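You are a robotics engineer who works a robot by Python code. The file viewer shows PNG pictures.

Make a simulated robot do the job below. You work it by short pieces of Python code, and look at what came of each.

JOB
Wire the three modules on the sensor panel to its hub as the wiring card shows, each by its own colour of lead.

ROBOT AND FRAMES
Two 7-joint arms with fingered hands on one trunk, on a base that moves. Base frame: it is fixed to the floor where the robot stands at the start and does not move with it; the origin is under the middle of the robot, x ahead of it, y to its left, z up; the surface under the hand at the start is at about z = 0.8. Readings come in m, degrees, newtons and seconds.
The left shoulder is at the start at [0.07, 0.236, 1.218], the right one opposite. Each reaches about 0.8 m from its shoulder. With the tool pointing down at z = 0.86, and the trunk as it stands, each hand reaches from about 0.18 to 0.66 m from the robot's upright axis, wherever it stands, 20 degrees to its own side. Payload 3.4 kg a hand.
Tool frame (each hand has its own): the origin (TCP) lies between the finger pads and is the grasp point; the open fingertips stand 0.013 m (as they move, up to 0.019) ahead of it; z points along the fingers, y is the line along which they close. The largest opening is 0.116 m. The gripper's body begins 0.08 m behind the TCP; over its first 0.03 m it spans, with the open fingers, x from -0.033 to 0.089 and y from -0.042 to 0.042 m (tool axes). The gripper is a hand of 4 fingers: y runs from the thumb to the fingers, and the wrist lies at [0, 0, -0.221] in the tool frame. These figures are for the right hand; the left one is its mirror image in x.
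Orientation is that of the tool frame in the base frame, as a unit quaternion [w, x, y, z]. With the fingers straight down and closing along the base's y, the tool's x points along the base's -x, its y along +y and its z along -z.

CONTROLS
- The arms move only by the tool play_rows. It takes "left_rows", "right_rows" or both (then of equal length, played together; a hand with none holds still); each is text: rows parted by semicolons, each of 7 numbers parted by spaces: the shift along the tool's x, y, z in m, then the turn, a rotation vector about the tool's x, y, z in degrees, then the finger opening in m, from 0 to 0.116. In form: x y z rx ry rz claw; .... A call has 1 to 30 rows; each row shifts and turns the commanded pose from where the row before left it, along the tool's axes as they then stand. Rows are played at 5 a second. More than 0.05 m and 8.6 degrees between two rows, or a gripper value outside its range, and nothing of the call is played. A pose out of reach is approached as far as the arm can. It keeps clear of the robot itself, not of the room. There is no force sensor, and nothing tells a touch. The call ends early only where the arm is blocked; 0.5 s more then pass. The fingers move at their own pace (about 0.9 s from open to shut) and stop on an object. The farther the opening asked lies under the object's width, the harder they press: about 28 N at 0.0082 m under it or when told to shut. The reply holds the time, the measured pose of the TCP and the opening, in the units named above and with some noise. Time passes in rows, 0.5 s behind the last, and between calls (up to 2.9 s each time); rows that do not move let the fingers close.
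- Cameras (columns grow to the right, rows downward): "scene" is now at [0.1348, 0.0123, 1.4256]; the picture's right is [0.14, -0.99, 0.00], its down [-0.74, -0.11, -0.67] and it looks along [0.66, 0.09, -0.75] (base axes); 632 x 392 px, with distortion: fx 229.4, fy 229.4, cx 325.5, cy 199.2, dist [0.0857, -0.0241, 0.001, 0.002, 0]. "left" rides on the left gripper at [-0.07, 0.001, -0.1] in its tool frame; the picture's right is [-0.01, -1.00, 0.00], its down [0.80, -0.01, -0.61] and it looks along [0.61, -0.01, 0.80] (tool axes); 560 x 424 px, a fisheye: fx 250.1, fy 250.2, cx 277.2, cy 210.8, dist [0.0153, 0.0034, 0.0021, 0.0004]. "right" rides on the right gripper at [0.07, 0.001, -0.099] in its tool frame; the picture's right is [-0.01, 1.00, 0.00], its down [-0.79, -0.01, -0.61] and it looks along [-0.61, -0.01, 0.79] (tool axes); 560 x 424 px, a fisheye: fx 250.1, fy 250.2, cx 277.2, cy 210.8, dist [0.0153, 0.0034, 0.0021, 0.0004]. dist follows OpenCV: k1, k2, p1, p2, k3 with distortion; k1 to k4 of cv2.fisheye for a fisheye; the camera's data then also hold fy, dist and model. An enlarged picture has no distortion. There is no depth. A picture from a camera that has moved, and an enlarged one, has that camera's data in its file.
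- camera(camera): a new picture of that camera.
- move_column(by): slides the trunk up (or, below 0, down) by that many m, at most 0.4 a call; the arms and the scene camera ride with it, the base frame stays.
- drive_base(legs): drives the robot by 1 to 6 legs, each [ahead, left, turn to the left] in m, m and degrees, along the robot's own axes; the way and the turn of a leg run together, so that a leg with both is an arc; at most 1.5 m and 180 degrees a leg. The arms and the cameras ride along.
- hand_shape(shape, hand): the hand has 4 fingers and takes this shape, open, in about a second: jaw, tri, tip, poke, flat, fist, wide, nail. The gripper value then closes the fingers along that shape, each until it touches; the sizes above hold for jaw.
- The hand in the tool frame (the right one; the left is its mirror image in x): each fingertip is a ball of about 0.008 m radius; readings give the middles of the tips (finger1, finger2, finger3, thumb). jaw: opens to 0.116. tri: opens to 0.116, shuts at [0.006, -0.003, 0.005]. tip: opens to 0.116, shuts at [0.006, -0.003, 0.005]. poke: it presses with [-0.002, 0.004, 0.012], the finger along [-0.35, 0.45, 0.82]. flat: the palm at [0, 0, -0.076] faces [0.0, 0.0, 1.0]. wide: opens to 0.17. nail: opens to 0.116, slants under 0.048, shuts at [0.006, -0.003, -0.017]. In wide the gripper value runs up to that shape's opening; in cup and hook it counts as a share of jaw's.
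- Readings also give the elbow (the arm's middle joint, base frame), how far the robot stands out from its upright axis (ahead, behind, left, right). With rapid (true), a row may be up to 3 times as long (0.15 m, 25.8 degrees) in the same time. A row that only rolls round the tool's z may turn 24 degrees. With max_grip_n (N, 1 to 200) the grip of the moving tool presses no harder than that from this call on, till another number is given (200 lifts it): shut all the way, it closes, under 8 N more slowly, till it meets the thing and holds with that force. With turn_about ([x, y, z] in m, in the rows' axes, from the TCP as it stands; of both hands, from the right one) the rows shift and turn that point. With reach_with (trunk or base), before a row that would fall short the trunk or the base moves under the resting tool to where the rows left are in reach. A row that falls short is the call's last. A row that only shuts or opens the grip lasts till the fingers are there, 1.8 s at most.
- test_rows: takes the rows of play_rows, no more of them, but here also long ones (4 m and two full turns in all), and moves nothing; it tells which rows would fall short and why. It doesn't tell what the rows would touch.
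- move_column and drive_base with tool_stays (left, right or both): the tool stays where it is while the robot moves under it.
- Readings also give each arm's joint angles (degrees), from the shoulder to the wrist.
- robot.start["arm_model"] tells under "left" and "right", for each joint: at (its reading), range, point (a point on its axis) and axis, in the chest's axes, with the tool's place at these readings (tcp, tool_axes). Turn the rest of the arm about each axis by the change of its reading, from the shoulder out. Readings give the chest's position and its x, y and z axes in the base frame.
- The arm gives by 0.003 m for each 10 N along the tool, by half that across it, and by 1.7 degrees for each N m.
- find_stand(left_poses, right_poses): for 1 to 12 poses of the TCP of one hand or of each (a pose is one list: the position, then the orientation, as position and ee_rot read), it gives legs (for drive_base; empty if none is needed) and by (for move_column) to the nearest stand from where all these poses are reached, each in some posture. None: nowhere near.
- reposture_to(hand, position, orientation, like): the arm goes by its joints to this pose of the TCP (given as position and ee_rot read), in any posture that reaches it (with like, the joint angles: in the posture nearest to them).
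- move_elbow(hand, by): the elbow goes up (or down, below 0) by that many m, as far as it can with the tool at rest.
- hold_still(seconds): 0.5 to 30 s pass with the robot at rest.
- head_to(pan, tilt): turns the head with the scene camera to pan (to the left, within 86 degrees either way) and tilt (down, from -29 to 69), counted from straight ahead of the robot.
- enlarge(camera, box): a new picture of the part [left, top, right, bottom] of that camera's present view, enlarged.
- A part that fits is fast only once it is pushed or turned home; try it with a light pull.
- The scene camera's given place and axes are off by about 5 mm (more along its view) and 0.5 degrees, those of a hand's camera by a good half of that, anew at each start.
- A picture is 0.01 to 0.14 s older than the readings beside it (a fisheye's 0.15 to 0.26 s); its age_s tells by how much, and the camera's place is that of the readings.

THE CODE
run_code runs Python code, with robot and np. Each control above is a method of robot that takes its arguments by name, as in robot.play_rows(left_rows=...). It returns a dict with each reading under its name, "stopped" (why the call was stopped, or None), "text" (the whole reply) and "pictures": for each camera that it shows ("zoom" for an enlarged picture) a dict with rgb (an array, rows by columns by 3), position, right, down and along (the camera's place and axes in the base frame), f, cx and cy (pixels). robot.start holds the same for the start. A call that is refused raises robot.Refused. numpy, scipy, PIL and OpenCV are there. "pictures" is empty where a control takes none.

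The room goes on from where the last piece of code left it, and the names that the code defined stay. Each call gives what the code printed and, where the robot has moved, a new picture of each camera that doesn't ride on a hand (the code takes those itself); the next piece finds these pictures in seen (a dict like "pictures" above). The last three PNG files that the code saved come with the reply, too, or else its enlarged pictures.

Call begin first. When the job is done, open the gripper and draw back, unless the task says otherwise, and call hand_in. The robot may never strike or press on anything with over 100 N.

Request:
begin()

```text
The code runs in /workdir/runs/start0.
clock: 0.0
left_position: [0.4777, 0.241, 1.1537]
left_ee_rot: [-0.001, 0.001, 1.0, -0.001]
left_gripper_width: 0.1161
left_shape: jaw
left_fingertips: [[-0.0189, 0.066, 0.0053], [0.0191, 0.0659, 0.0055], [0.0184, -0.066, 0.0053], [-0.0186, -0.066, 0.0041]]
left_joint angles: [94.2, 48.6, -67.4, 94.8, -84.8, 115.2, -42.1]
left_elbow: [0.2691, 0.4243, 1.243]
right_position: [0.4869, -0.1021, 1.064]
right_ee_rot: [-0.001, 0.0, 1.0, 0.001]
right_gripper_width: 0.1159
right_shape: jaw
right_fingertips: [[0.0193, 0.0663, 0.005], [-0.0188, 0.0664, 0.0051], [-0.0194, -0.0661, 0.0047], [0.0188, -0.0658, 0.0057]]
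right_joint angles: [75.2, 25.6, -59.1, 93.0, -103.3, 114.4, 150.8]
right_elbow: [0.3239, -0.329, 1.1686]
trunk travel left (down, up): [-0.725, 0.215]
robot x, y, heading: [-0.0046, 0.0014, -0.1]
stands out: [0.573, 0.263, 0.498, 0.406]
chest position: [0.0025, 0.0008, 1.2178]
chest axes: [[1.0, 0.0, -0.0031], [0.0, 1.0, -0.0005], [0.0031, 0.0005, 1.0]]
head pan, tilt: [8.2, 48.0]
at 0 s; pictures: scene
```

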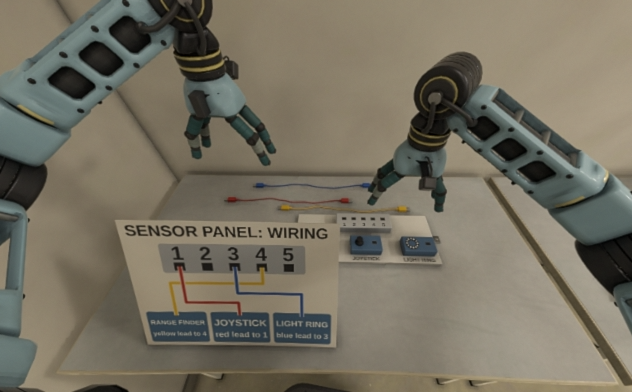

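```python
from PIL import Image
import cv2
def save(p,name,scale=1):
    im=Image.fromarray(p['rgb'])
    if scale!=1: im=im.resize((int(im.width*scale),int(im.height*scale)),Image.LANCZOS)
    im.save(name)
r=robot.enlarge(camera='scene',box=[200,160,460,290]); save(r['pictures']['zoom'],'a.png')
print(r['text'])
print({k:v for k,v in r['pictures']['zoom'].items() if k!='rgb'}, r['pictures']['zoom']['rgb'].shape)
r=robot.camera(camera='right'); save(r['pictures']['right'],'b.png',2)
print({k:v for k,v in r['pictures']['right'].items() if k!='rgb'})
r=robot.camera(camera='left'); save(r['pictures']['left'],'c.png',2)
print(robot.start.keys()); print(robot.start['arm_model'])
```

```text
2.49 times; it has an f, cx and cy of its own
{'position': array([0.1348, 0.0123, 1.4256]), 'right': array([ 1.419e-01, -9.899e-01,  1.000e-04]), 'down': array([-0.7379, -0.1058, -0.6666]), 'along': array([ 0.6599,  0.0945, -0.7454]), 'f': 571.7, 'cx': 306.4, 'cy': 131.7, 'age_s': 0.028} (389, 632, 3)
{'position': array([ 0.4168, -0.1018,  1.1631]), 'right': array([ 0.0081,  1.    , -0.0034]), 'down': array([ 0.7959, -0.0044,  0.6054]), 'along': array([ 0.6054, -0.0077, -0.796 ]), 'f': 250.1, 'cx': 277.2, 'cy': 210.8, 'fy': 250.2, 'dist': array([0.0153, 0.0034, 0.0021, 0.0004]), 'model': 'fisheye', 'age_s': 0.176}
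dict_keys(['stopped', 'text', 'clock', 'left_position', 'left_ee_rot', 'left_gripper_width', 'left_shape', 'left_fingertips', 'left_joint angles', 'left_elbow', 'right_position', 'right_ee_rot', 'right_gripper_width', 'right_shape', 'right_fingertips', 'right_joint angles', 'right_elbow', 'trunk travel left (down, up)', 'robot x, y, heading', 'stands out', 'chest position', 'chest axes', 'head pan, tilt', 'pictures', 'arm_model'])
{'left': {'at': [94.17, 48.6, -67.43, 94.8, -84.75, 115.24, -42.07], 'range': [[-66.0, 170.0], [-23.0, 147.0], [-147.0, 147.0], [2.0, 144.0], [-164.0, 164.0], [-115.0, 115.0], [-172.0, 172.0]], 'point': [[0.0662, 0.1685, 0.0004], [0.0662, 0.2354, 0.0004], [0.1203, 0.297, 0.0046], [0.2655, 0.4231, 0.0267], [0.3446, 0.3778, 0.0709], [0.4692, 0.2392, 0.1595], [0.4695, 0.2393, 0.1045]], 'axis': [[0.0, -1.0, -0.0005], [-0.0759, -0.0005, 0.9971], [-0.6594, -0.7501, -0.0506], [0.3572, -0.2534, -0.899], [-0.604, 0.6715, -0.4292], [0.7422, 0.6702, 0.0042], [-0.0053, -0.0005, 1.0]], 'slides': [False, False, False, False, False, False, False], 'tcp': [0.4704, 0.2393, -0.0619], 'tool_axes': [[-1.0, -0.0002, -0.0053], [-0.0002, 1.0, 0.0005], [0.0053, 0.0005, -1.0]]}, 'right': {'at': [75.24, 25.64, -59.07, 93.02, -103.35, 114.4, 150.8], 'range': [[-66.0, 170.0], [-23.0, 147.0], [-147.0, 147.0], [2.0, 144.0], [-164.0, 164.0], [-115.0, 115.0], [-172.0, 172.0]], 'point': [[0.0662, -0.1698, 0.0002], [0.0662, -0.2367, 0.0002], [0.1378, -0.2722, -0.0185], [0.3188, -0.3329, -0.0504], [0.3875, -0.2669, -0.0159], [0.4787, -0.1029, 0.0699], [0.479, -0.1029, 0.0149]], 'axis': [[0.0, -1.0, -0.0005], [-0.2518, 0.0005, -0.9678], [0.8725, -0.4326, -0.2272], [0.0008, -0.4638, 0.8859], [0.4421, 0.7948, 0.4157], [-0.8729, 0.4878, -0.0044], [0.0053, 0.0004, -1.0]], 'slides': [False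, False, False, False, False, False, False], 'tcp': [0.4799, -0.1028, -0.1515], 'tool_axes': [[-1.0, 0.0, -0.0053], [0.0, 1.0, 0.0004], [0.0053, 0.0004, -1.0]]}}
at 0 s; pictures: a.png, b.png, c.png
```

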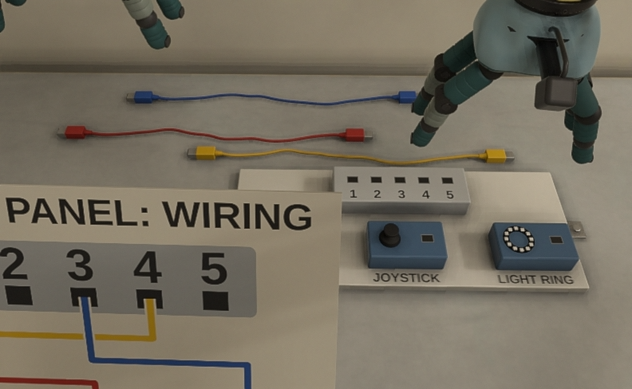

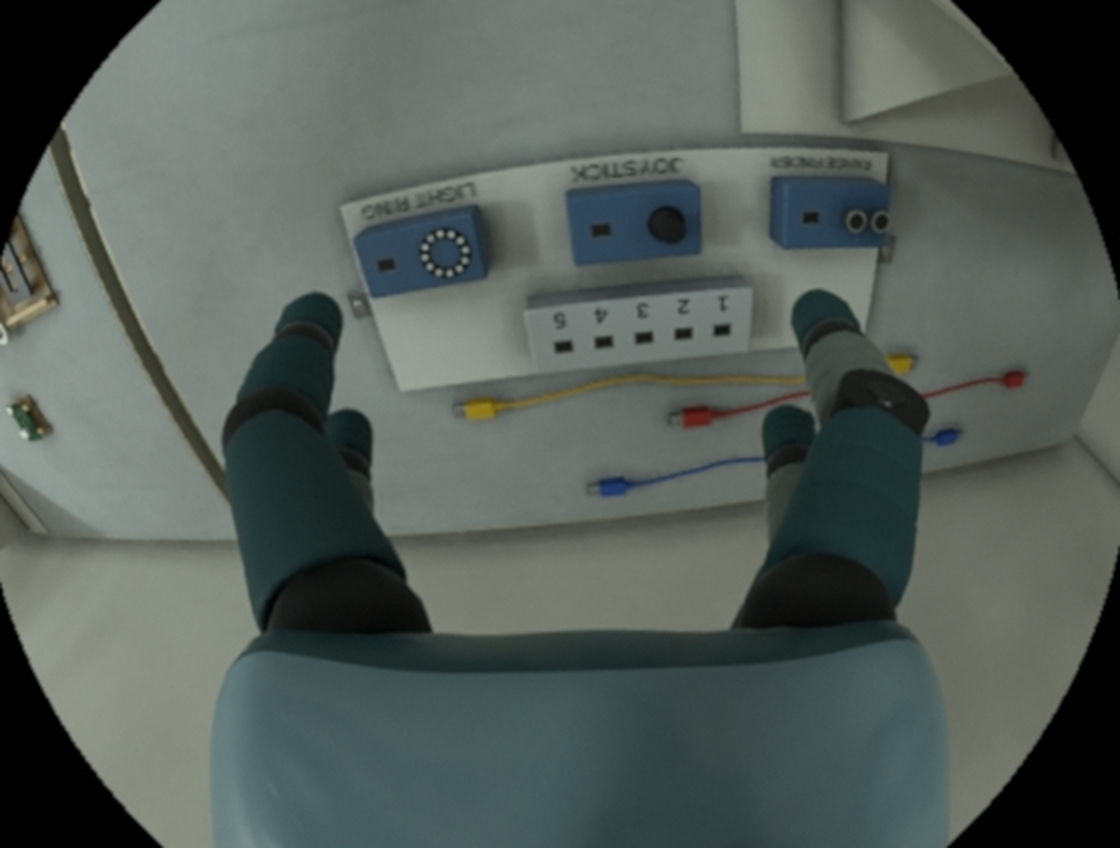

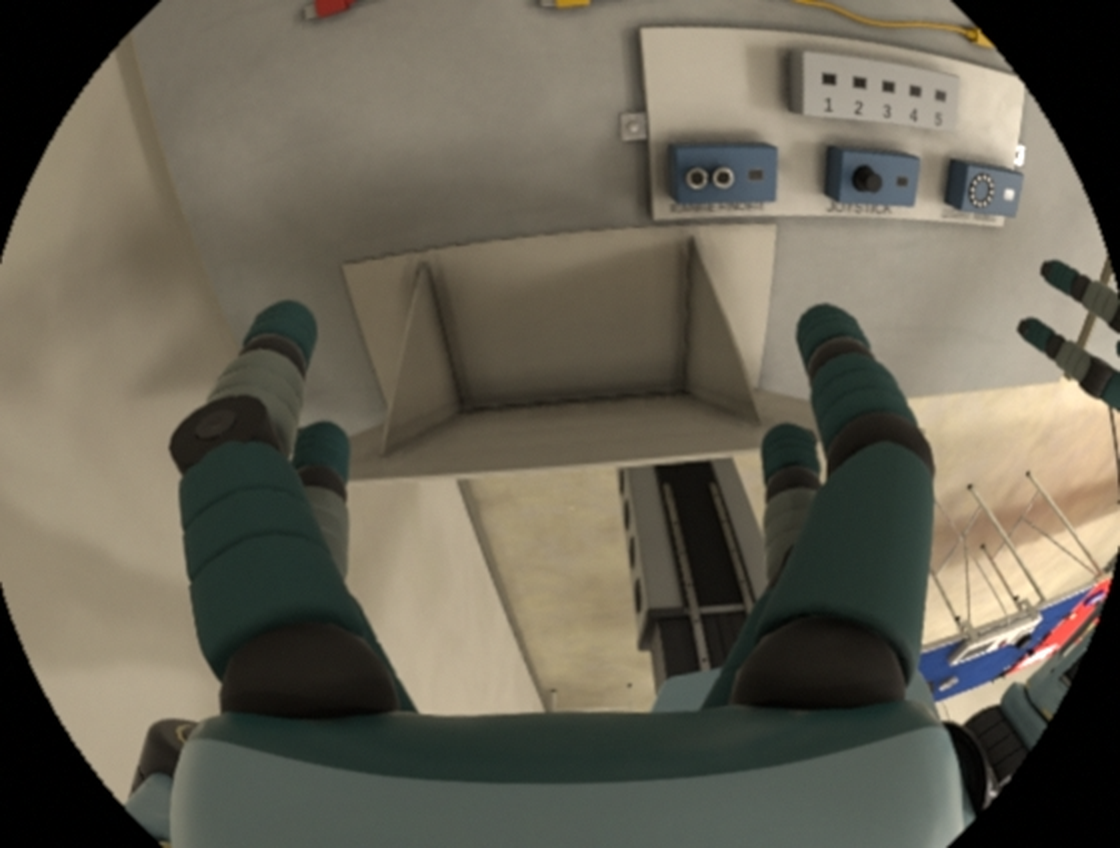

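```python
def zoom(cam,box,name,scale=1):
    r=robot.enlarge(camera=cam,box=box); p=r['pictures']['zoom']; save(p,name,scale); return p
z1=zoom('scene',[105,205,350,360],'a.png',1.5)
z2=zoom('right',[215,130,385,260],'b.png',2)
z3=zoom('right',[165,70,365,170],'c.png',2)
for z in (z2,z3): print({k:v for k,v in z.items() if k!='rgb'}, z['rgb'].shape)
```

```text
{'position': array([ 0.4168, -0.1018,  1.1631]), 'right': array([ 0.0081,  1.    , -0.0034]), 'down': array([ 0.7959, -0.0044,  0.6054]), 'along': array([ 0.6054, -0.0077, -0.796 ]), 'f': 758.9, 'cx': 199.1, 'cy': 334.5, 'age_s': 0.176} (560, 560, 3)
{'position': array([ 0.4168, -0.1018,  1.1631]), 'right': array([ 0.0081,  1.    , -0.0034]), 'down': array([ 0.7959, -0.0044,  0.6054]), 'along': array([ 0.6054, -0.0077, -0.796 ]), 'f': 590.5, 'cx': 318.2, 'cy': 528.2, 'age_s': 0.176} (560, 560, 3)
at 0 s; pictures: a.png, b.png, c.png
```

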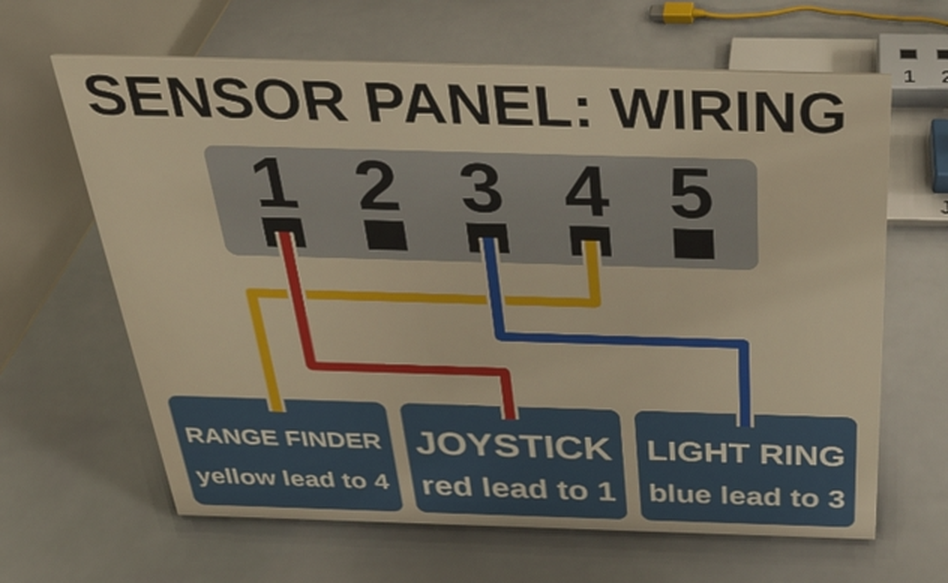

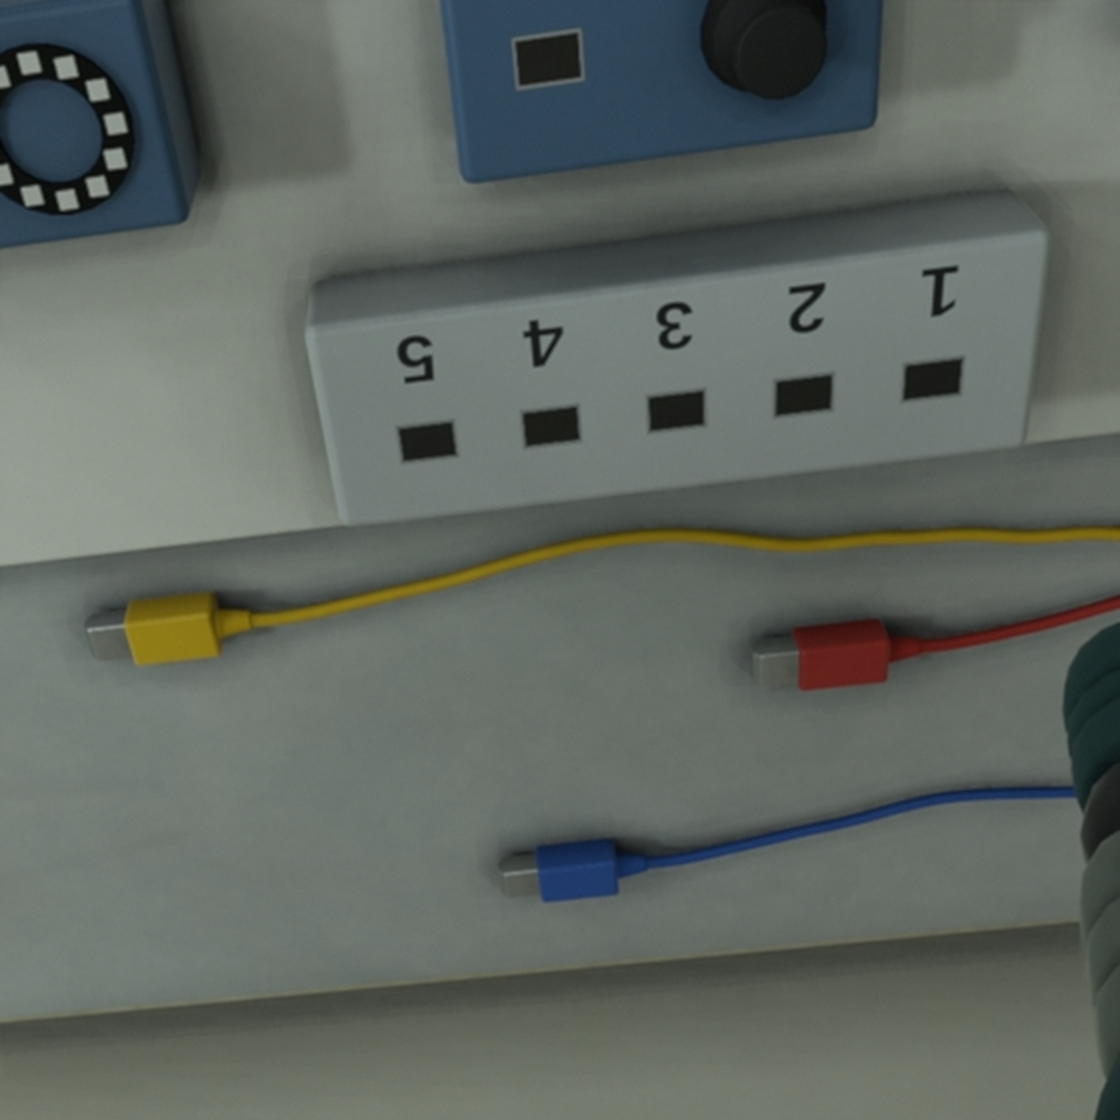

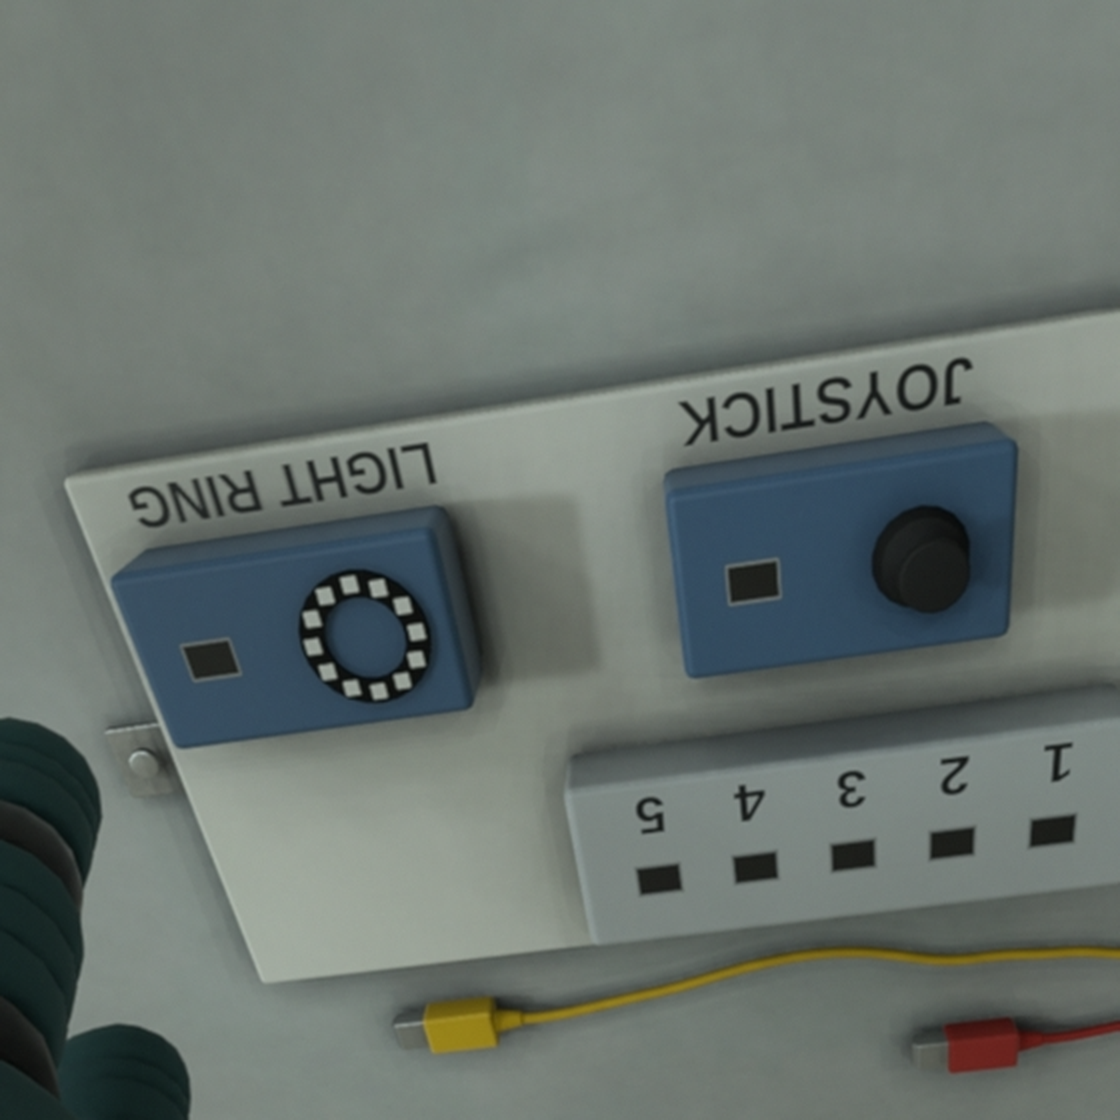

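```python
from scipy.spatial.transform import Rotation as Rot
np.set_printoptions(precision=4,suppress=True,linewidth=160)
def ray(p,u,v):
    u=float(u);v=float(v)
    if p.get('model')=='fisheye':
        K=np.array([[p['f'],0,p['cx']],[0,p.get('fy',p['f']),p['cy']],[0,0,1]])
        x,y=cv2.fisheye.undistortPoints(np.array([[[u,v]]]),K,np.array(p['dist']))[0,0]
    elif 'dist' in p:
        K=np.array([[p['f'],0,p['cx']],[0,p.get('fy',p['f']),p['cy']],[0,0,1]])
        x,y=cv2.undistortPoints(np.array([[[u,v]]]),K,np.array(p['dist']))[0,0]
    else:
        x=(u-p['cx'])/p['f'];y=(v-p['cy'])/p['f']
    d=x*np.array(p['right'])+y*np.array(p['down'])+np.array(p['along'])
    return np.array(p['position']),d/np.linalg.norm(d)
def onz(p,u,v,z):
    o,d=ray(p,u,v); return o+d*(z-o[2])/d[2]
def tri(obs):
    A=np.zeros((3,3));b=np.zeros(3);rs=[]
    for p,u,v in obs:
        o,d=ray(p,u,v);M=np.eye(3)-np.outer(d,d);A+=M;b+=M@o;rs.append((o,M))
    X=np.linalg.solve(A,b)
    return X,np.array([np.linalg.norm(M@(X-o)) for o,M in rs])
def proj(p,X):
    X=np.atleast_2d(X)-np.array(p['position'])
    c=np.stack([X@p['right'],X@p['down'],X@p['along']],1)
    if p.get('model')=='fisheye':
        r=np.hypot(c[:,0],c[:,1]);th=np.arctan2(r,c[:,2]);k=p['dist']
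        td=th*(1+k[0]*th**2+k[1]*th**4+k[2]*th**6+k[3]*th**8)
        return np.stack([p['f']*td*c[:,0]/r+p['cx'],p.get('fy',p['f'])*td*c[:,1]/r+p['cy']],1)
    if 'dist' in p:
        K=np.array([[p['f'],0,p['cx']],[0,p.get('fy',p['f']),p['cy']],[0,0,1]])
        return cv2.projectPoints(c,np.zeros(3),np.zeros(3),K,np.array(p['dist']))[0][:,0]
    return np.stack([p['f']*c[:,0]/c[:,2]+p['cx'],p['f']*c[:,1]/c[:,2]+p['cy']],1)
zl=zoom('left',[310,0,520,125],'a.png',2)
zs=zoom('scene',[330,200,450,275],'b.png',2)
zs2=zoom('scene',[215,170,420,230],'c.png',2)
for z in (zl,zs,zs2): print({k:v for k,v in z.items() if k!='rgb'}, z['rgb'].shape)
```

```text
{'position': array([0.547 , 0.2404, 1.2522]), 'right': array([ 0.0097, -1.    , -0.0004]), 'down': array([-0.794 , -0.0079,  0.6078]), 'along': array([-0.6077, -0.0056, -0.7941]), 'f': 278.9, 'cx': -38.4, 'cy': 598.1, 'age_s': 0.252} (560, 560, 3)
{'position': array([0.1348, 0.0123, 1.4256]), 'right': array([ 0.1419, -0.9899,  0.0001]), 'down': array([-0.7379, -0.1058, -0.6666]), 'along': array([ 0.6599,  0.0945, -0.7454]), 'f': 1201.5, 'cx': -13.6, 'cy': -3.8, 'age_s': 0.028} (389, 632, 3)
{'position': array([0.1348, 0.0123, 1.4256]), 'right': array([ 0.1419, -0.9899,  0.0001]), 'down': array([-0.7379, -0.1058, -0.6666]), 'along': array([ 0.6599,  0.0945, -0.7454]), 'f': 718.3, 'cx': 340.7, 'cy': 192.1, 'age_s': 0.028} (389, 632, 3)
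at 0 s; pictures: a.png, b.png, c.png
```

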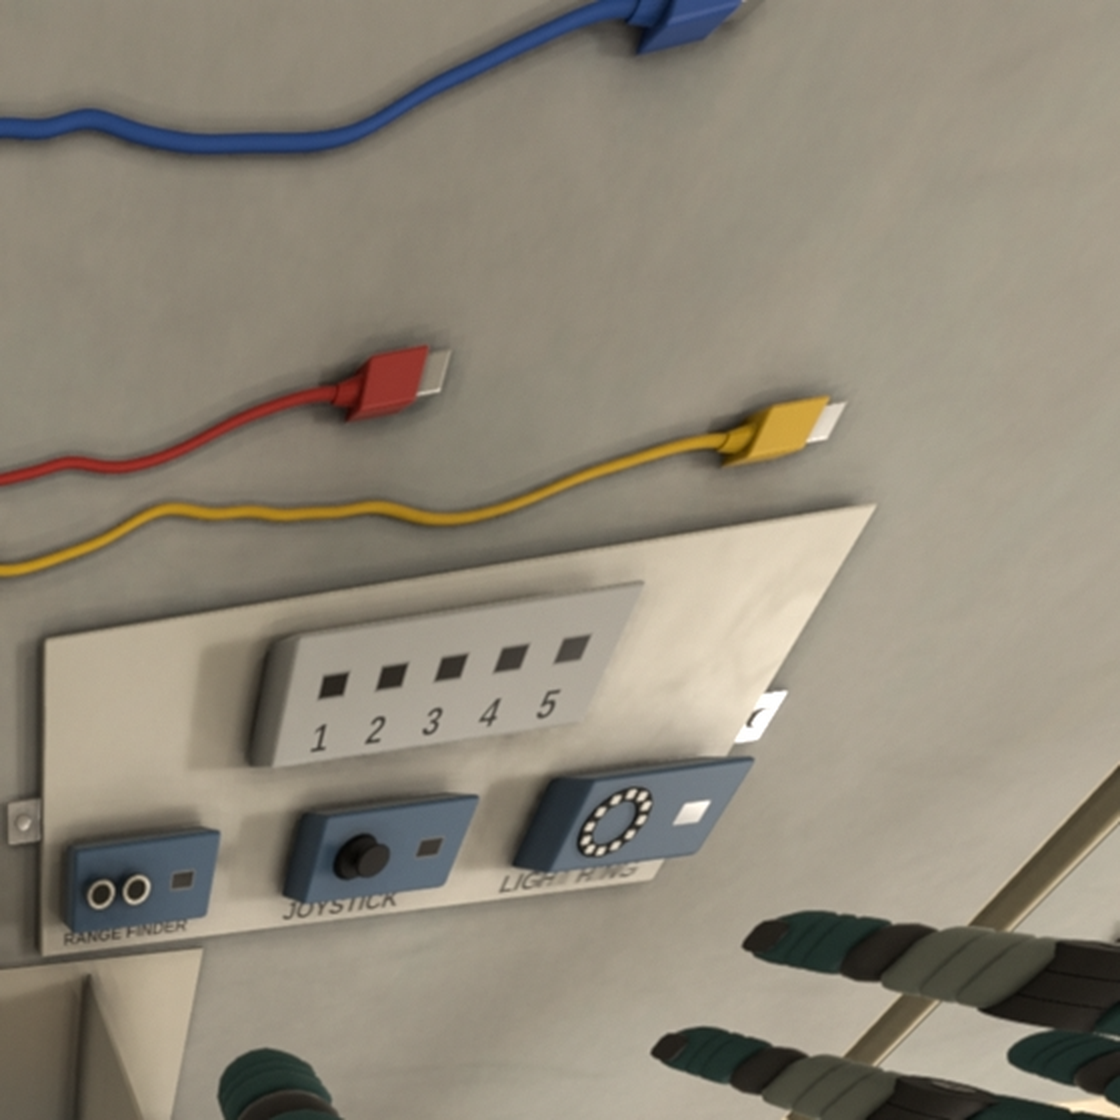

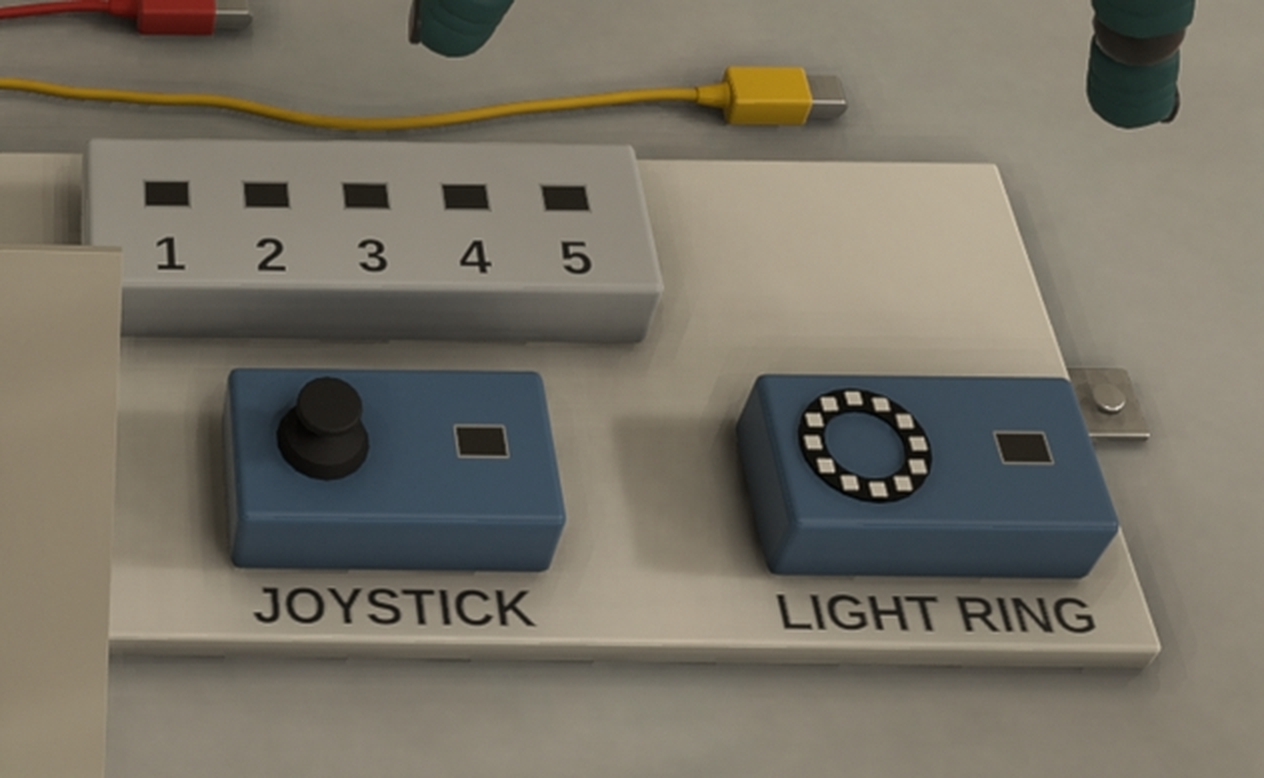

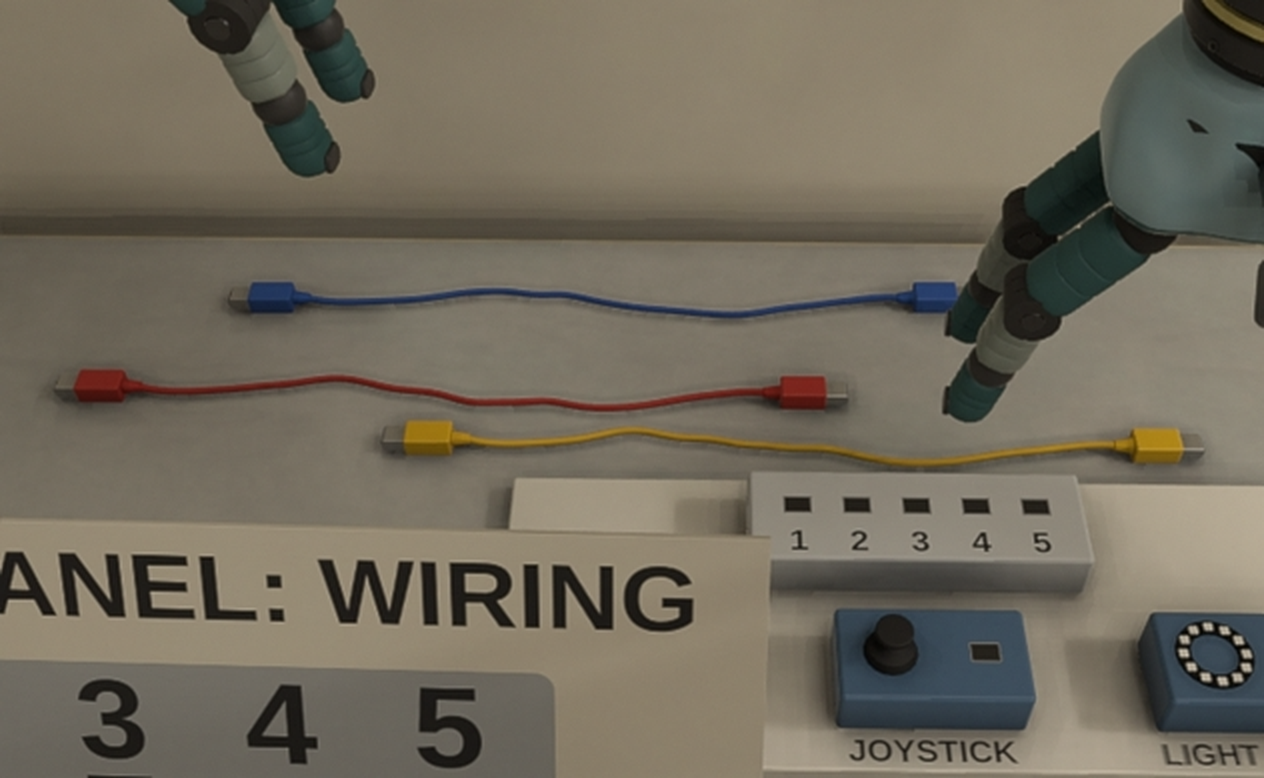

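```python
def h(p,u,v,s=2): return (p,(u+.5)/s-.5,(v+.5)/s-.5)
pts={
'h1':[h(zl,333,685),h(zs,167,194),h(z2,933,379),h(z3,1053,830)],
'h3':[h(zl,452,667),h(zs,366,196),h(z2,677,411),h(z3,853,855)],
'h4':[h(zl,512,658),h(zs,466,197),h(z2,552,426),h(z3,756,867)],
'h5':[h(zl,572,648),h(zs,566,198),h(z2,428,441),h(z3,659,879)],
'joy':[h(zl,429,847),h(zs,481,441),h(z2,548,59),h(z3,753,582)],
'ring':[h(zl,692,812),h(zs,1024,447),h(z3,211,660)],
'panel far right':[h(zl,876,505),h(zs,996,165),h(z3,264,982)],
'panel near right':[h(zs,1159,648),h(z3,67,482)],
'yellow R body front top near':[h(zs,812,104),h(z2,125,612)],
}
for k,v in pts.items(): print(k,*tri(v))
print('rf',onz(*h(zl,182,880),0.835))
for k,(u,v) in dict(bL=(272,292),bR=(935,292),rL=(100,380),rR=(803,387),yL=(429,432),yR=(1157,440)).items(): print(k,onz(*h(zs2,u,v),0.812))
for k,(u,v) in dict(bR=(578,872),rR=(843,660),yR=(173,634)).items(): print(k,onz(*h(z2,u,v),0.812))
S0=robot.start['pictures']['scene']
print('card top right',tri([h(zs2,769,537),(robot.camera(camera='left')['pictures']['left'],770/2,452/2)]))
print('card bottom', onz(S0,148,345,.8),onz(S0,335,348,.8))
print('table', onz(S0,60,375,.8),onz(S0,182,176,.8),onz(S0,484,178,.8),onz(S0,605,383,.8))
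```

```text
h1 [0.5809 0.0189 0.8396] [0.0053 0.0023 0.003  0.0032]
h3 [ 0.5884 -0.0406  0.8404] [0.0056 0.0028 0.0032 0.0033]
h4 [ 0.5922 -0.0702  0.8406] [0.0056 0.0032 0.0034 0.0034]
h5 [ 0.5966 -0.1     0.8397] [0.0055 0.0036 0.0036 0.0035]
joy [ 0.5073 -0.0752  0.8405] [0.0046 0.003  0.0028 0.0027]
ring [ 0.5284 -0.2265  0.8377] [0.0035 0.003  0.0051]
panel far right [ 0.6571 -0.2459  0.8059] [0.004  0.0031 0.0056]
panel near right [ 0.4871 -0.2659  0.8064] [0.0038 0.0038]
yellow R body front top near [ 0.629  -0.1731  0.8589] [0.0018 0.0018]
rf [0.4912 0.0704 0.835 ]
bL [0.7175 0.3475 0.812 ]
bR [ 0.7747 -0.0515  0.812 ]
rL [0.6341 0.4216 0.812 ]
rR [0.6861 0.0212 0.812 ]
yL [0.6231 0.2244 0.812 ]
yR [ 0.6747 -0.1763  0.812 ]
bR [ 0.7664 -0.0479  0.812 ]
rR [0.6811 0.0232 0.812 ]
yR [ 0.6707 -0.1696  0.812 ]
card top right (array([0.38  , 0.066 , 1.0508]), array([0.0481, 0.0481]))
card bottom [0.196 0.426 0.8  ] [0.2432 0.0064 0.8   ]
table [0.1248 0.5709 0.8   ] [0.7298 0.6649 0.8   ] [ 0.8835 -0.4943  0.8   ] [ 0.2733 -0.5411  0.8   ]
at 0 s; pictures: none, as the robot has not moved
```

```python
def Rq(q): return Rot.from_quat([q[1],q[2],q[3],q[0]]).as_matrix()
def qR(R):
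    q=Rot.from_matrix(R).as_quat(); return [q[3],q[0],q[1],q[2]]
last=dict(robot.start)
def upd(r):
    global last
    if 'right_position' in r: last=r
    if r.get('stopped'): print('STOPPED:',r['stopped'])
    return r
def pose(hand,r=None):
    r=r or last
    return np.array(r[hand+'_position']),Rq(r[hand+'_ee_rot'])
for sh in ['tri','nail','tip']:
    r=upd(robot.hand_shape(shape=sh,hand='right'))
    print(sh,r['right_gripper_width'],r['right_fingertips'])
    r=upd(robot.play_rows(right_rows='0 0 0 0 0 0 0.018'))
    print(sh,r['right_gripper_width'],r['right_fingertips'], list(r['pictures'].keys()))
    p=robot.camera(camera='right')['pictures']['right']
    z=robot.enlarge(camera='scene',box=[350,120,470,230])['pictures']['zoom']
    im=Image.new('RGB',(560+632,424)); im.paste(Image.fromarray(p['rgb']),(0,0)); im.paste(Image.fromarray(z['rgb']),(560,0)); im.save(sh+'.png')
print(r['text'])
```

```text
tri 0.1159 [[0.0193, 0.0663, 0.005], [-0.0188, 0.0664, 0.0051], [-0.0194, -0.0661, 0.0047], [0.0188, -0.0658, 0.0057]]
tri 0.0173 [[0.0192, 0.0168, 0.004], [-0.0195, 0.0171, 0.0044], [-0.0196, -0.0166, 0.005], [0.0193, -0.0166, 0.0051]] []
nail 0.1156 [[0.0187, 0.0654, 0.005], [-0.0194, 0.0654, 0.0051], [-0.0179, -0.064, 0.0048], [0.0195, -0.065, 0.0049]]
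nail 0.0185 [[0.019, 0.0168, -0.0179], [-0.0188, 0.0165, -0.0182], [-0.0186, -0.017, -0.0179], [0.0186, -0.0167, -0.0178]] []
tip 0.1144 [[0.0187, 0.0648, 0.0045], [-0.0186, 0.0646, 0.0054], [-0.0187, -0.065, 0.0044], [0.0188, -0.064, 0.0048]]
tip 0.0144 [[0.0192, 0.0069, 0.0012], [-0.0192, 0.0069, 0.0015], [-0.0189, -0.0071, 0.0012], [0.0189, -0.0099, 0.0016]] []
clock: 9.9
left_position: [0.4776, 0.2408, 1.1534]
left_ee_rot: [-0.001, 0.001, 1.0, -0.002]
left_gripper_width: 0.1161
left_shape: jaw
left_fingertips: [[-0.0189, 0.066, 0.0053], [0.0191, 0.0659, 0.0055], [0.0184, -0.066, 0.0053], [-0.0186, -0.066, 0.0041]]
left_joint angles: [94.1, 48.6, -67.4, 94.8, -84.7, 115.2, -42.0]
left_elbow: [0.2691, 0.4243, 1.243]
right_position: [0.4858, -0.1024, 1.064]
right_ee_rot: [-0.001, 0.0, 1.0, 0.0]
right_gripper_width: 0.0144
right_shape: tip
right_fingertips: [[0.0192, 0.0069, 0.0012], [-0.0192, 0.0069, 0.0015], [-0.0189, -0.0071, 0.0012], [0.0189, -0.0099, 0.0016]]
right_joint angles: [75.2, 25.8, -59.0, 93.3, -103.2, 114.5, 150.9]
right_elbow: [0.3223, -0.3352, 1.1675]
right joints allow a turn about the tool's z of: [20.0, -320.0]
trunk travel left (down, up): [-0.725, 0.215]
robot x, y, heading: [-0.0046, 0.0014, -0.1]
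stands out: [0.573, 0.263, 0.498, 0.407]
chest position: [0.0025, 0.0009, 1.2178]
chest axes: [[1.0, 0.0, -0.0031], [0.0, 1.0, -0.0005], [0.0031, 0.0005, 1.0]]
head pan, tilt: [8.2, 48.0]
at 10 s; pictures: scene, tri.png, nail.png, tip.png
```

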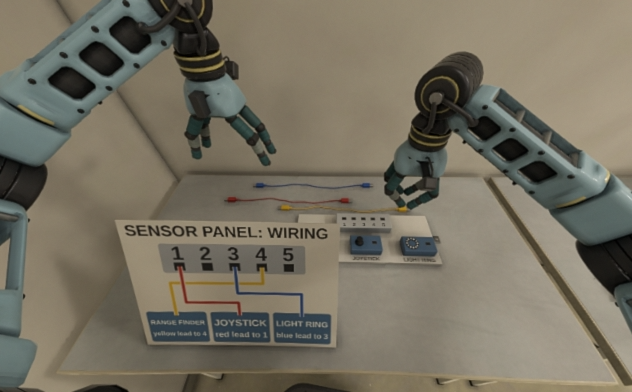

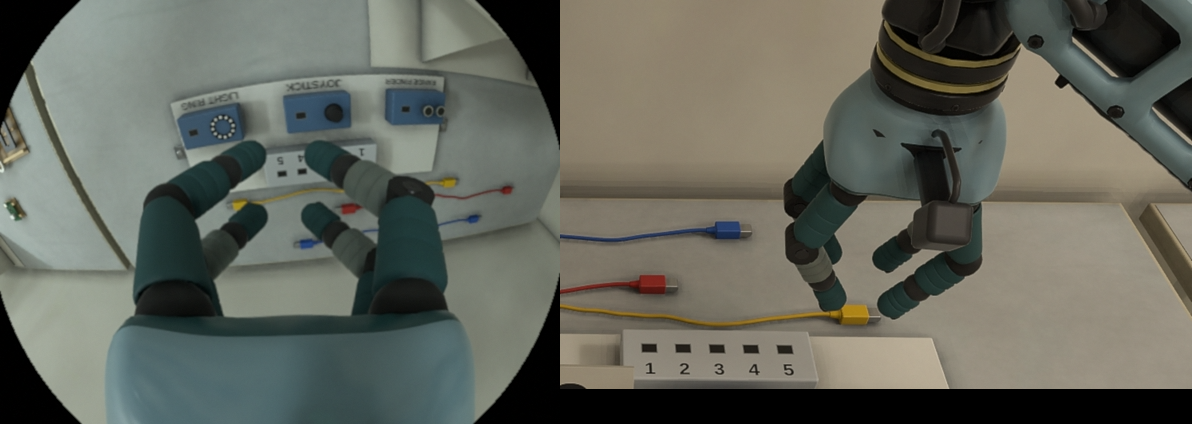

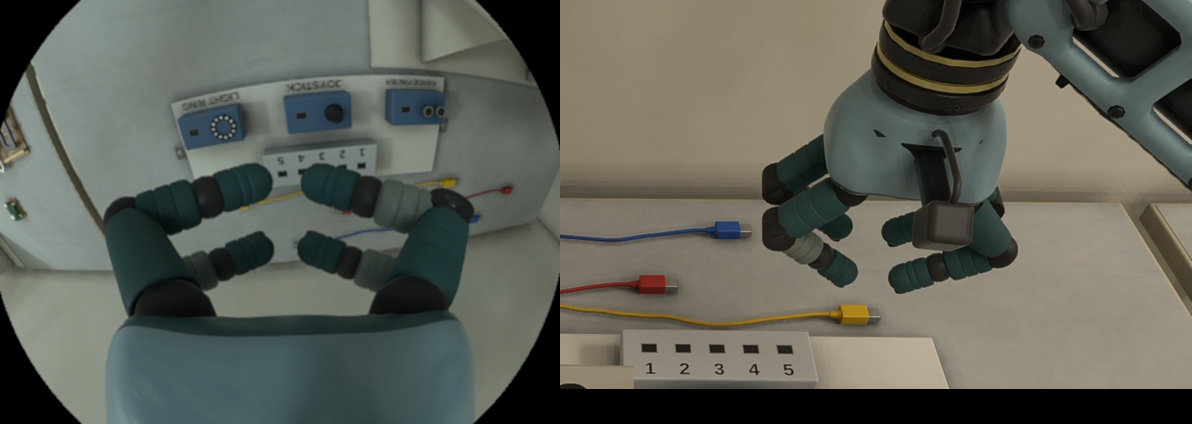

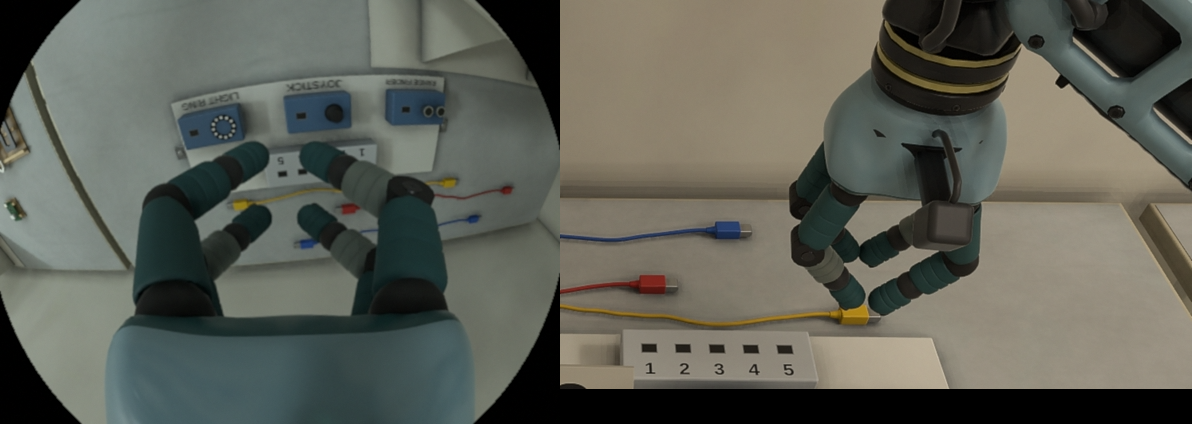

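```python
r=upd(robot.hand_shape(shape='jaw',hand='right'))
r=upd(robot.head_to(pan=8,tilt=69)); Sd=r['pictures']['scene']; save(Sd,'a.png',2)
zl2=zoom('left',[140,90,500,400],'b.png',2)
print({k:v for k,v in zl2.items() if k!='rgb'})
print({k:v for k,v in Sd.items() if k!='rgb'})
```

```text
Traceback (most recent call last):
  File "code6", line 2, in <module>
    r=upd(robot.head_to(pan=8,tilt=69)); Sd=r['pictures']['scene']; save(Sd,'a.png',2)
                                            ~~~~~~~~~~~~~^^^^^^^^^
KeyError: 'scene'
at 12 s; pictures: scene
```

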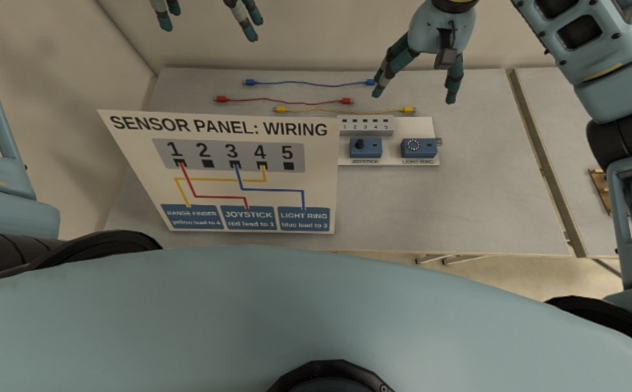

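```python
def cam(c): return robot.camera(camera=c)['pictures'][c]
Sd=cam('scene'); save(Sd,'a.png',2)
zl2=zoom('left',[140,90,500,400],'b.png',2)
print({k:v for k,v in zl2.items() if k!='rgb'})
print({k:v for k,v in Sd.items() if k!='rgb'})
```

```text
{'position': array([0.5469, 0.2403, 1.2518]), 'right': array([ 0.0096, -1.    ,  0.0001]), 'down': array([-0.7934, -0.0076,  0.6086]), 'along': array([-0.6085, -0.006 , -0.7935]), 'f': 192.2, 'cx': 147.7, 'cy': 147.7, 'age_s': 0.244}
{'position': array([0.1111, 0.0087, 1.4005]), 'right': array([ 0.1384, -0.9904,  0.0001]), 'down': array([-0.9238, -0.1291, -0.3605]), 'along': array([ 0.357 ,  0.0498, -0.9328]), 'f': 229.4, 'cx': 325.5, 'cy': 199.2, 'fy': 229.4, 'dist': array([ 0.0857, -0.0241,  0.001 ,  0.002 ,  0.    ]), 'model': 'radial', 'age_s': 0.02}
at 12 s; pictures: a.png, b.png
```

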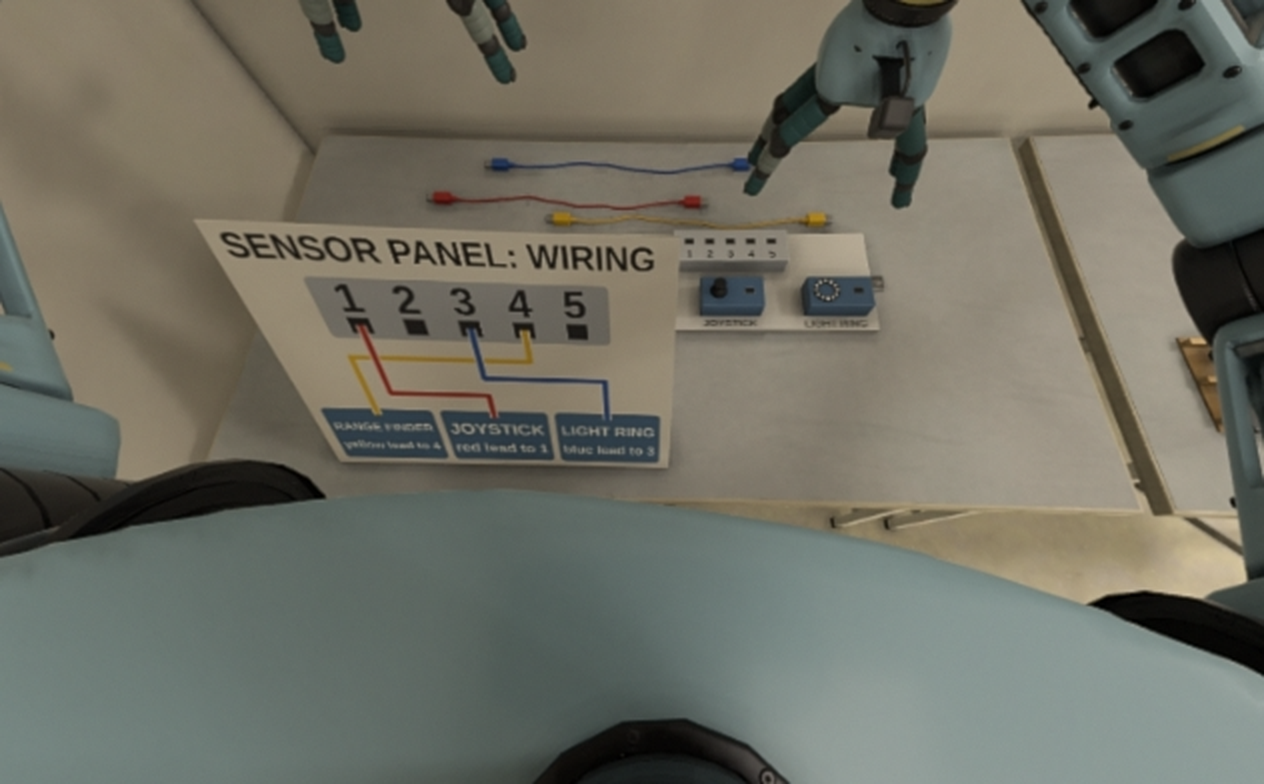

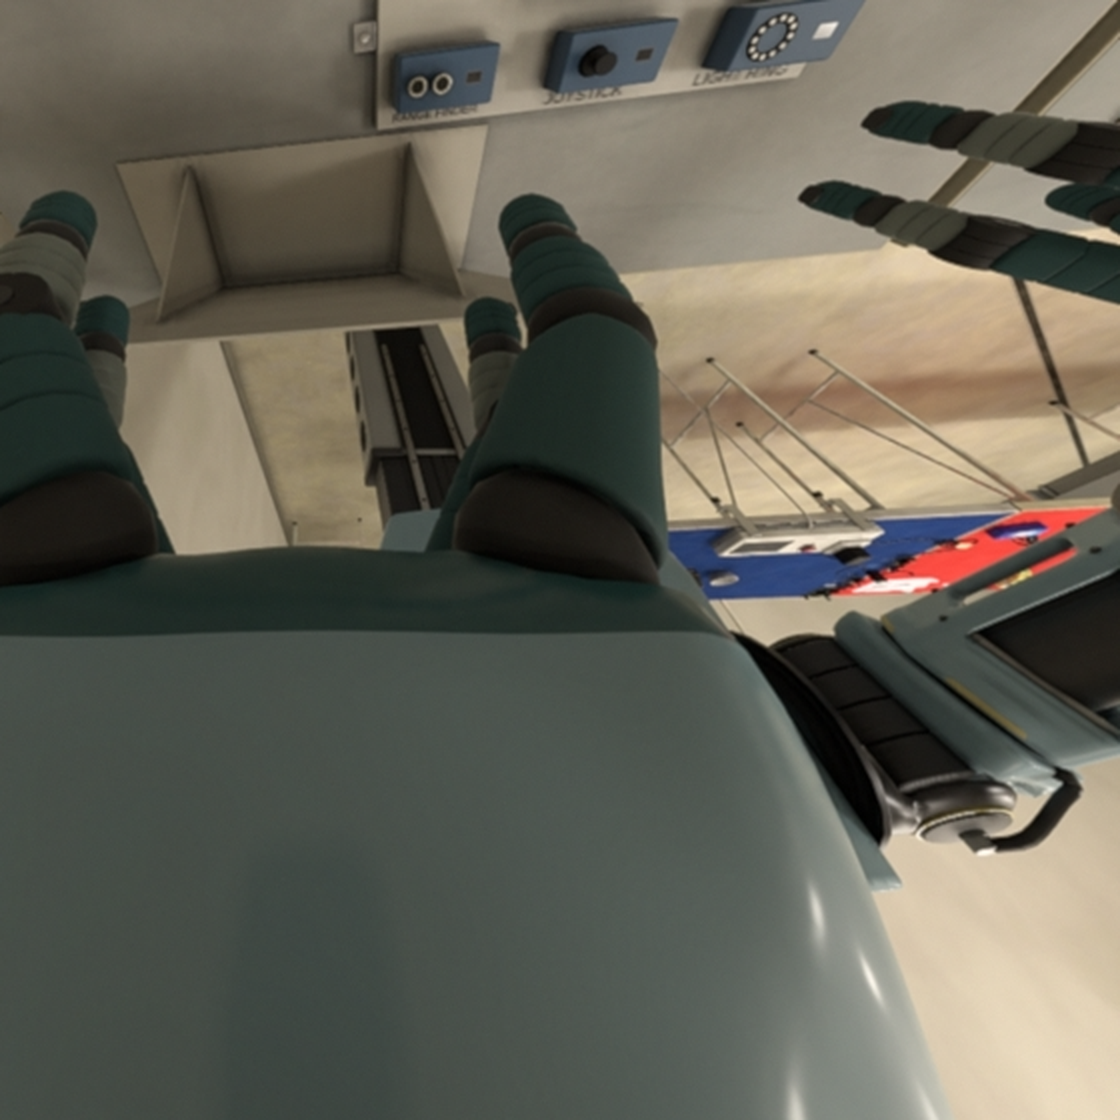

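```python
o1,d1=ray(*h(zl2,130,343));_,d2=ray(*h(zl2,465,320));n=np.cross(d1,d2)
for uv in [(195,219),(677,236)]:
    o,d=ray(*h(Sd,*uv)); print('card top',o+d*((o1-o)@n)/(d@n))
print('card base',onz(*h(zl2,118,163),.803),onz(*h(zl2,487,126),.803),onz(*h(Sd,340,462),.8),onz(*h(Sd,668,467),.8))
print('table edge',onz(*h(Sd,700,503),.8),onz(*h(Sd,1140,510),.8),'far',onz(*h(Sd,322,137),.8),onz(*h(Sd,1010,137),.8))
cmd={hh:list(pose(hh)) for hh in('left','right')}
grip={'left':0.116,'right':0.116}
def plan(p0,R0,p1,R1,step=0.03,astep=7.0,n=None,about=None):
    rv=Rot.from_matrix(R0.T@R1).as_rotvec()
    a=np.zeros(3) if about is None else np.array(about)
    q0=p0+R0@a;q1=p1+R1@a
    if n is None:
        n=max(1,int(np.ceil((np.linalg.norm(q1-q0)+np.linalg.norm(np.cross(rv,a)))/step)),int(np.ceil(np.degrees(np.linalg.norm(rv))/astep)))
    out=[]
    for i in range(1,n+1):
        R=R0@Rot.from_rotvec(rv*i/n).as_matrix(); out.append((q0+(q1-q0)*i/n-R@a,R))
    return out
def torows(p,R,path,g):
    rows=[]
    gs=g if np.ndim(g) else [g]*len(path)
    for (p1,R1),gg in zip(path,gs):
        d=R.T@(p1-p);rv=np.degrees(Rot.from_matrix(R.T@R1).as_rotvec())
        rows.append(' '.join('%.6f'%x for x in d)+' '+' '.join('%.4f'%x for x in rv)+' %.5f'%gg); p,R=p1,R1
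    return rows
def err(hand):
    p,R=pose(hand);pc,Rc=cmd[hand]
    return (p-pc)*1000,np.degrees(Rot.from_matrix(R@Rc.T).as_rotvec())
def play(paths,g=None,quiet=False,**kw):
    g=g or {}
    N=max(len(v) for v in paths.values())
    for hh in paths:
        paths[hh]=paths[hh]+[paths[hh][-1]]*(N-len(paths[hh]))
        if hh in g: grip[hh]=g[hh]
    for i in range(0,N,30):
        a={hh+'_rows':'; '.join(torows(*cmd[hh],paths[hh][i:i+30],grip[hh])) for hh in paths}
        r=upd(robot.play_rows(**a,**kw))
        if r.get('stopped'):
            print(r['text'].split('clock')[0])
            for hh in paths: cmd[hh]=list(pose(hh))
            return False
        for hh in paths: cmd[hh]=list(paths[hh][i:i+30][-1])
    if not quiet:
        for hh in paths:
            e=err(hh); print(hh,'at',pose(hh)[0],'err mm',e[0].round(1),'deg',e[1].round(2),'open',last[hh+'_gripper_width'])
    return True
def go(hand,p=None,R=None,g=None,step=0.03,astep=7.0,about=None,**kw):
    p0,R0=cmd[hand]
    p=p0 if p is None else np.array(p,float);R=R0 if R is None else R
    return play({hand:plan(p0,R0,p,R,step,astep,about=about)},{} if g is None else {hand:g},**kw)
def Rz(a): return Rot.from_euler('z',a,degrees=True).as_matrix()
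def Ry(a): return Rot.from_euler('y',a,degrees=True).as_matrix()
def Rx(a): return Rot.from_euler('x',a,degrees=True).as_matrix()
DOWN=np.diag([-1.,1,-1])
def test(hand,wps):
    p,R=cmd[hand]
    r=robot.test_rows(**{hand+'_rows':'; '.join(torows(p,R,wps,grip[hand]))}); return r['text']
print(test('right',[(np.array([.48,-.25,1.06]),Rz(70)@DOWN),(np.array([.45,-.35,1.06]),Rz(140)@DOWN)]))
```

```text
card top [0.3515 0.4437 1.0635]
card top [0.397  0.0257 1.0662]
card base [0.3955 0.4457 0.803 ] [0.44   0.0292 0.803 ] [0.1987 0.4284 0.8   ] [0.2482 0.0058 0.8   ]
table edge [ 0.2078 -0.0406  0.8   ] [ 0.2805 -0.5628  0.8   ] far [0.7358 0.6616 0.8   ] [ 0.8916 -0.4888  0.8   ]
every row is in reach
right fingertips at the last pose, as now bent (base frame): [[0.422, -0.413, 1.055], [0.393, -0.388, 1.055], [0.477, -0.287, 1.055], [0.507, -0.311, 1.055]]
at 12 s; pictures: scene
```

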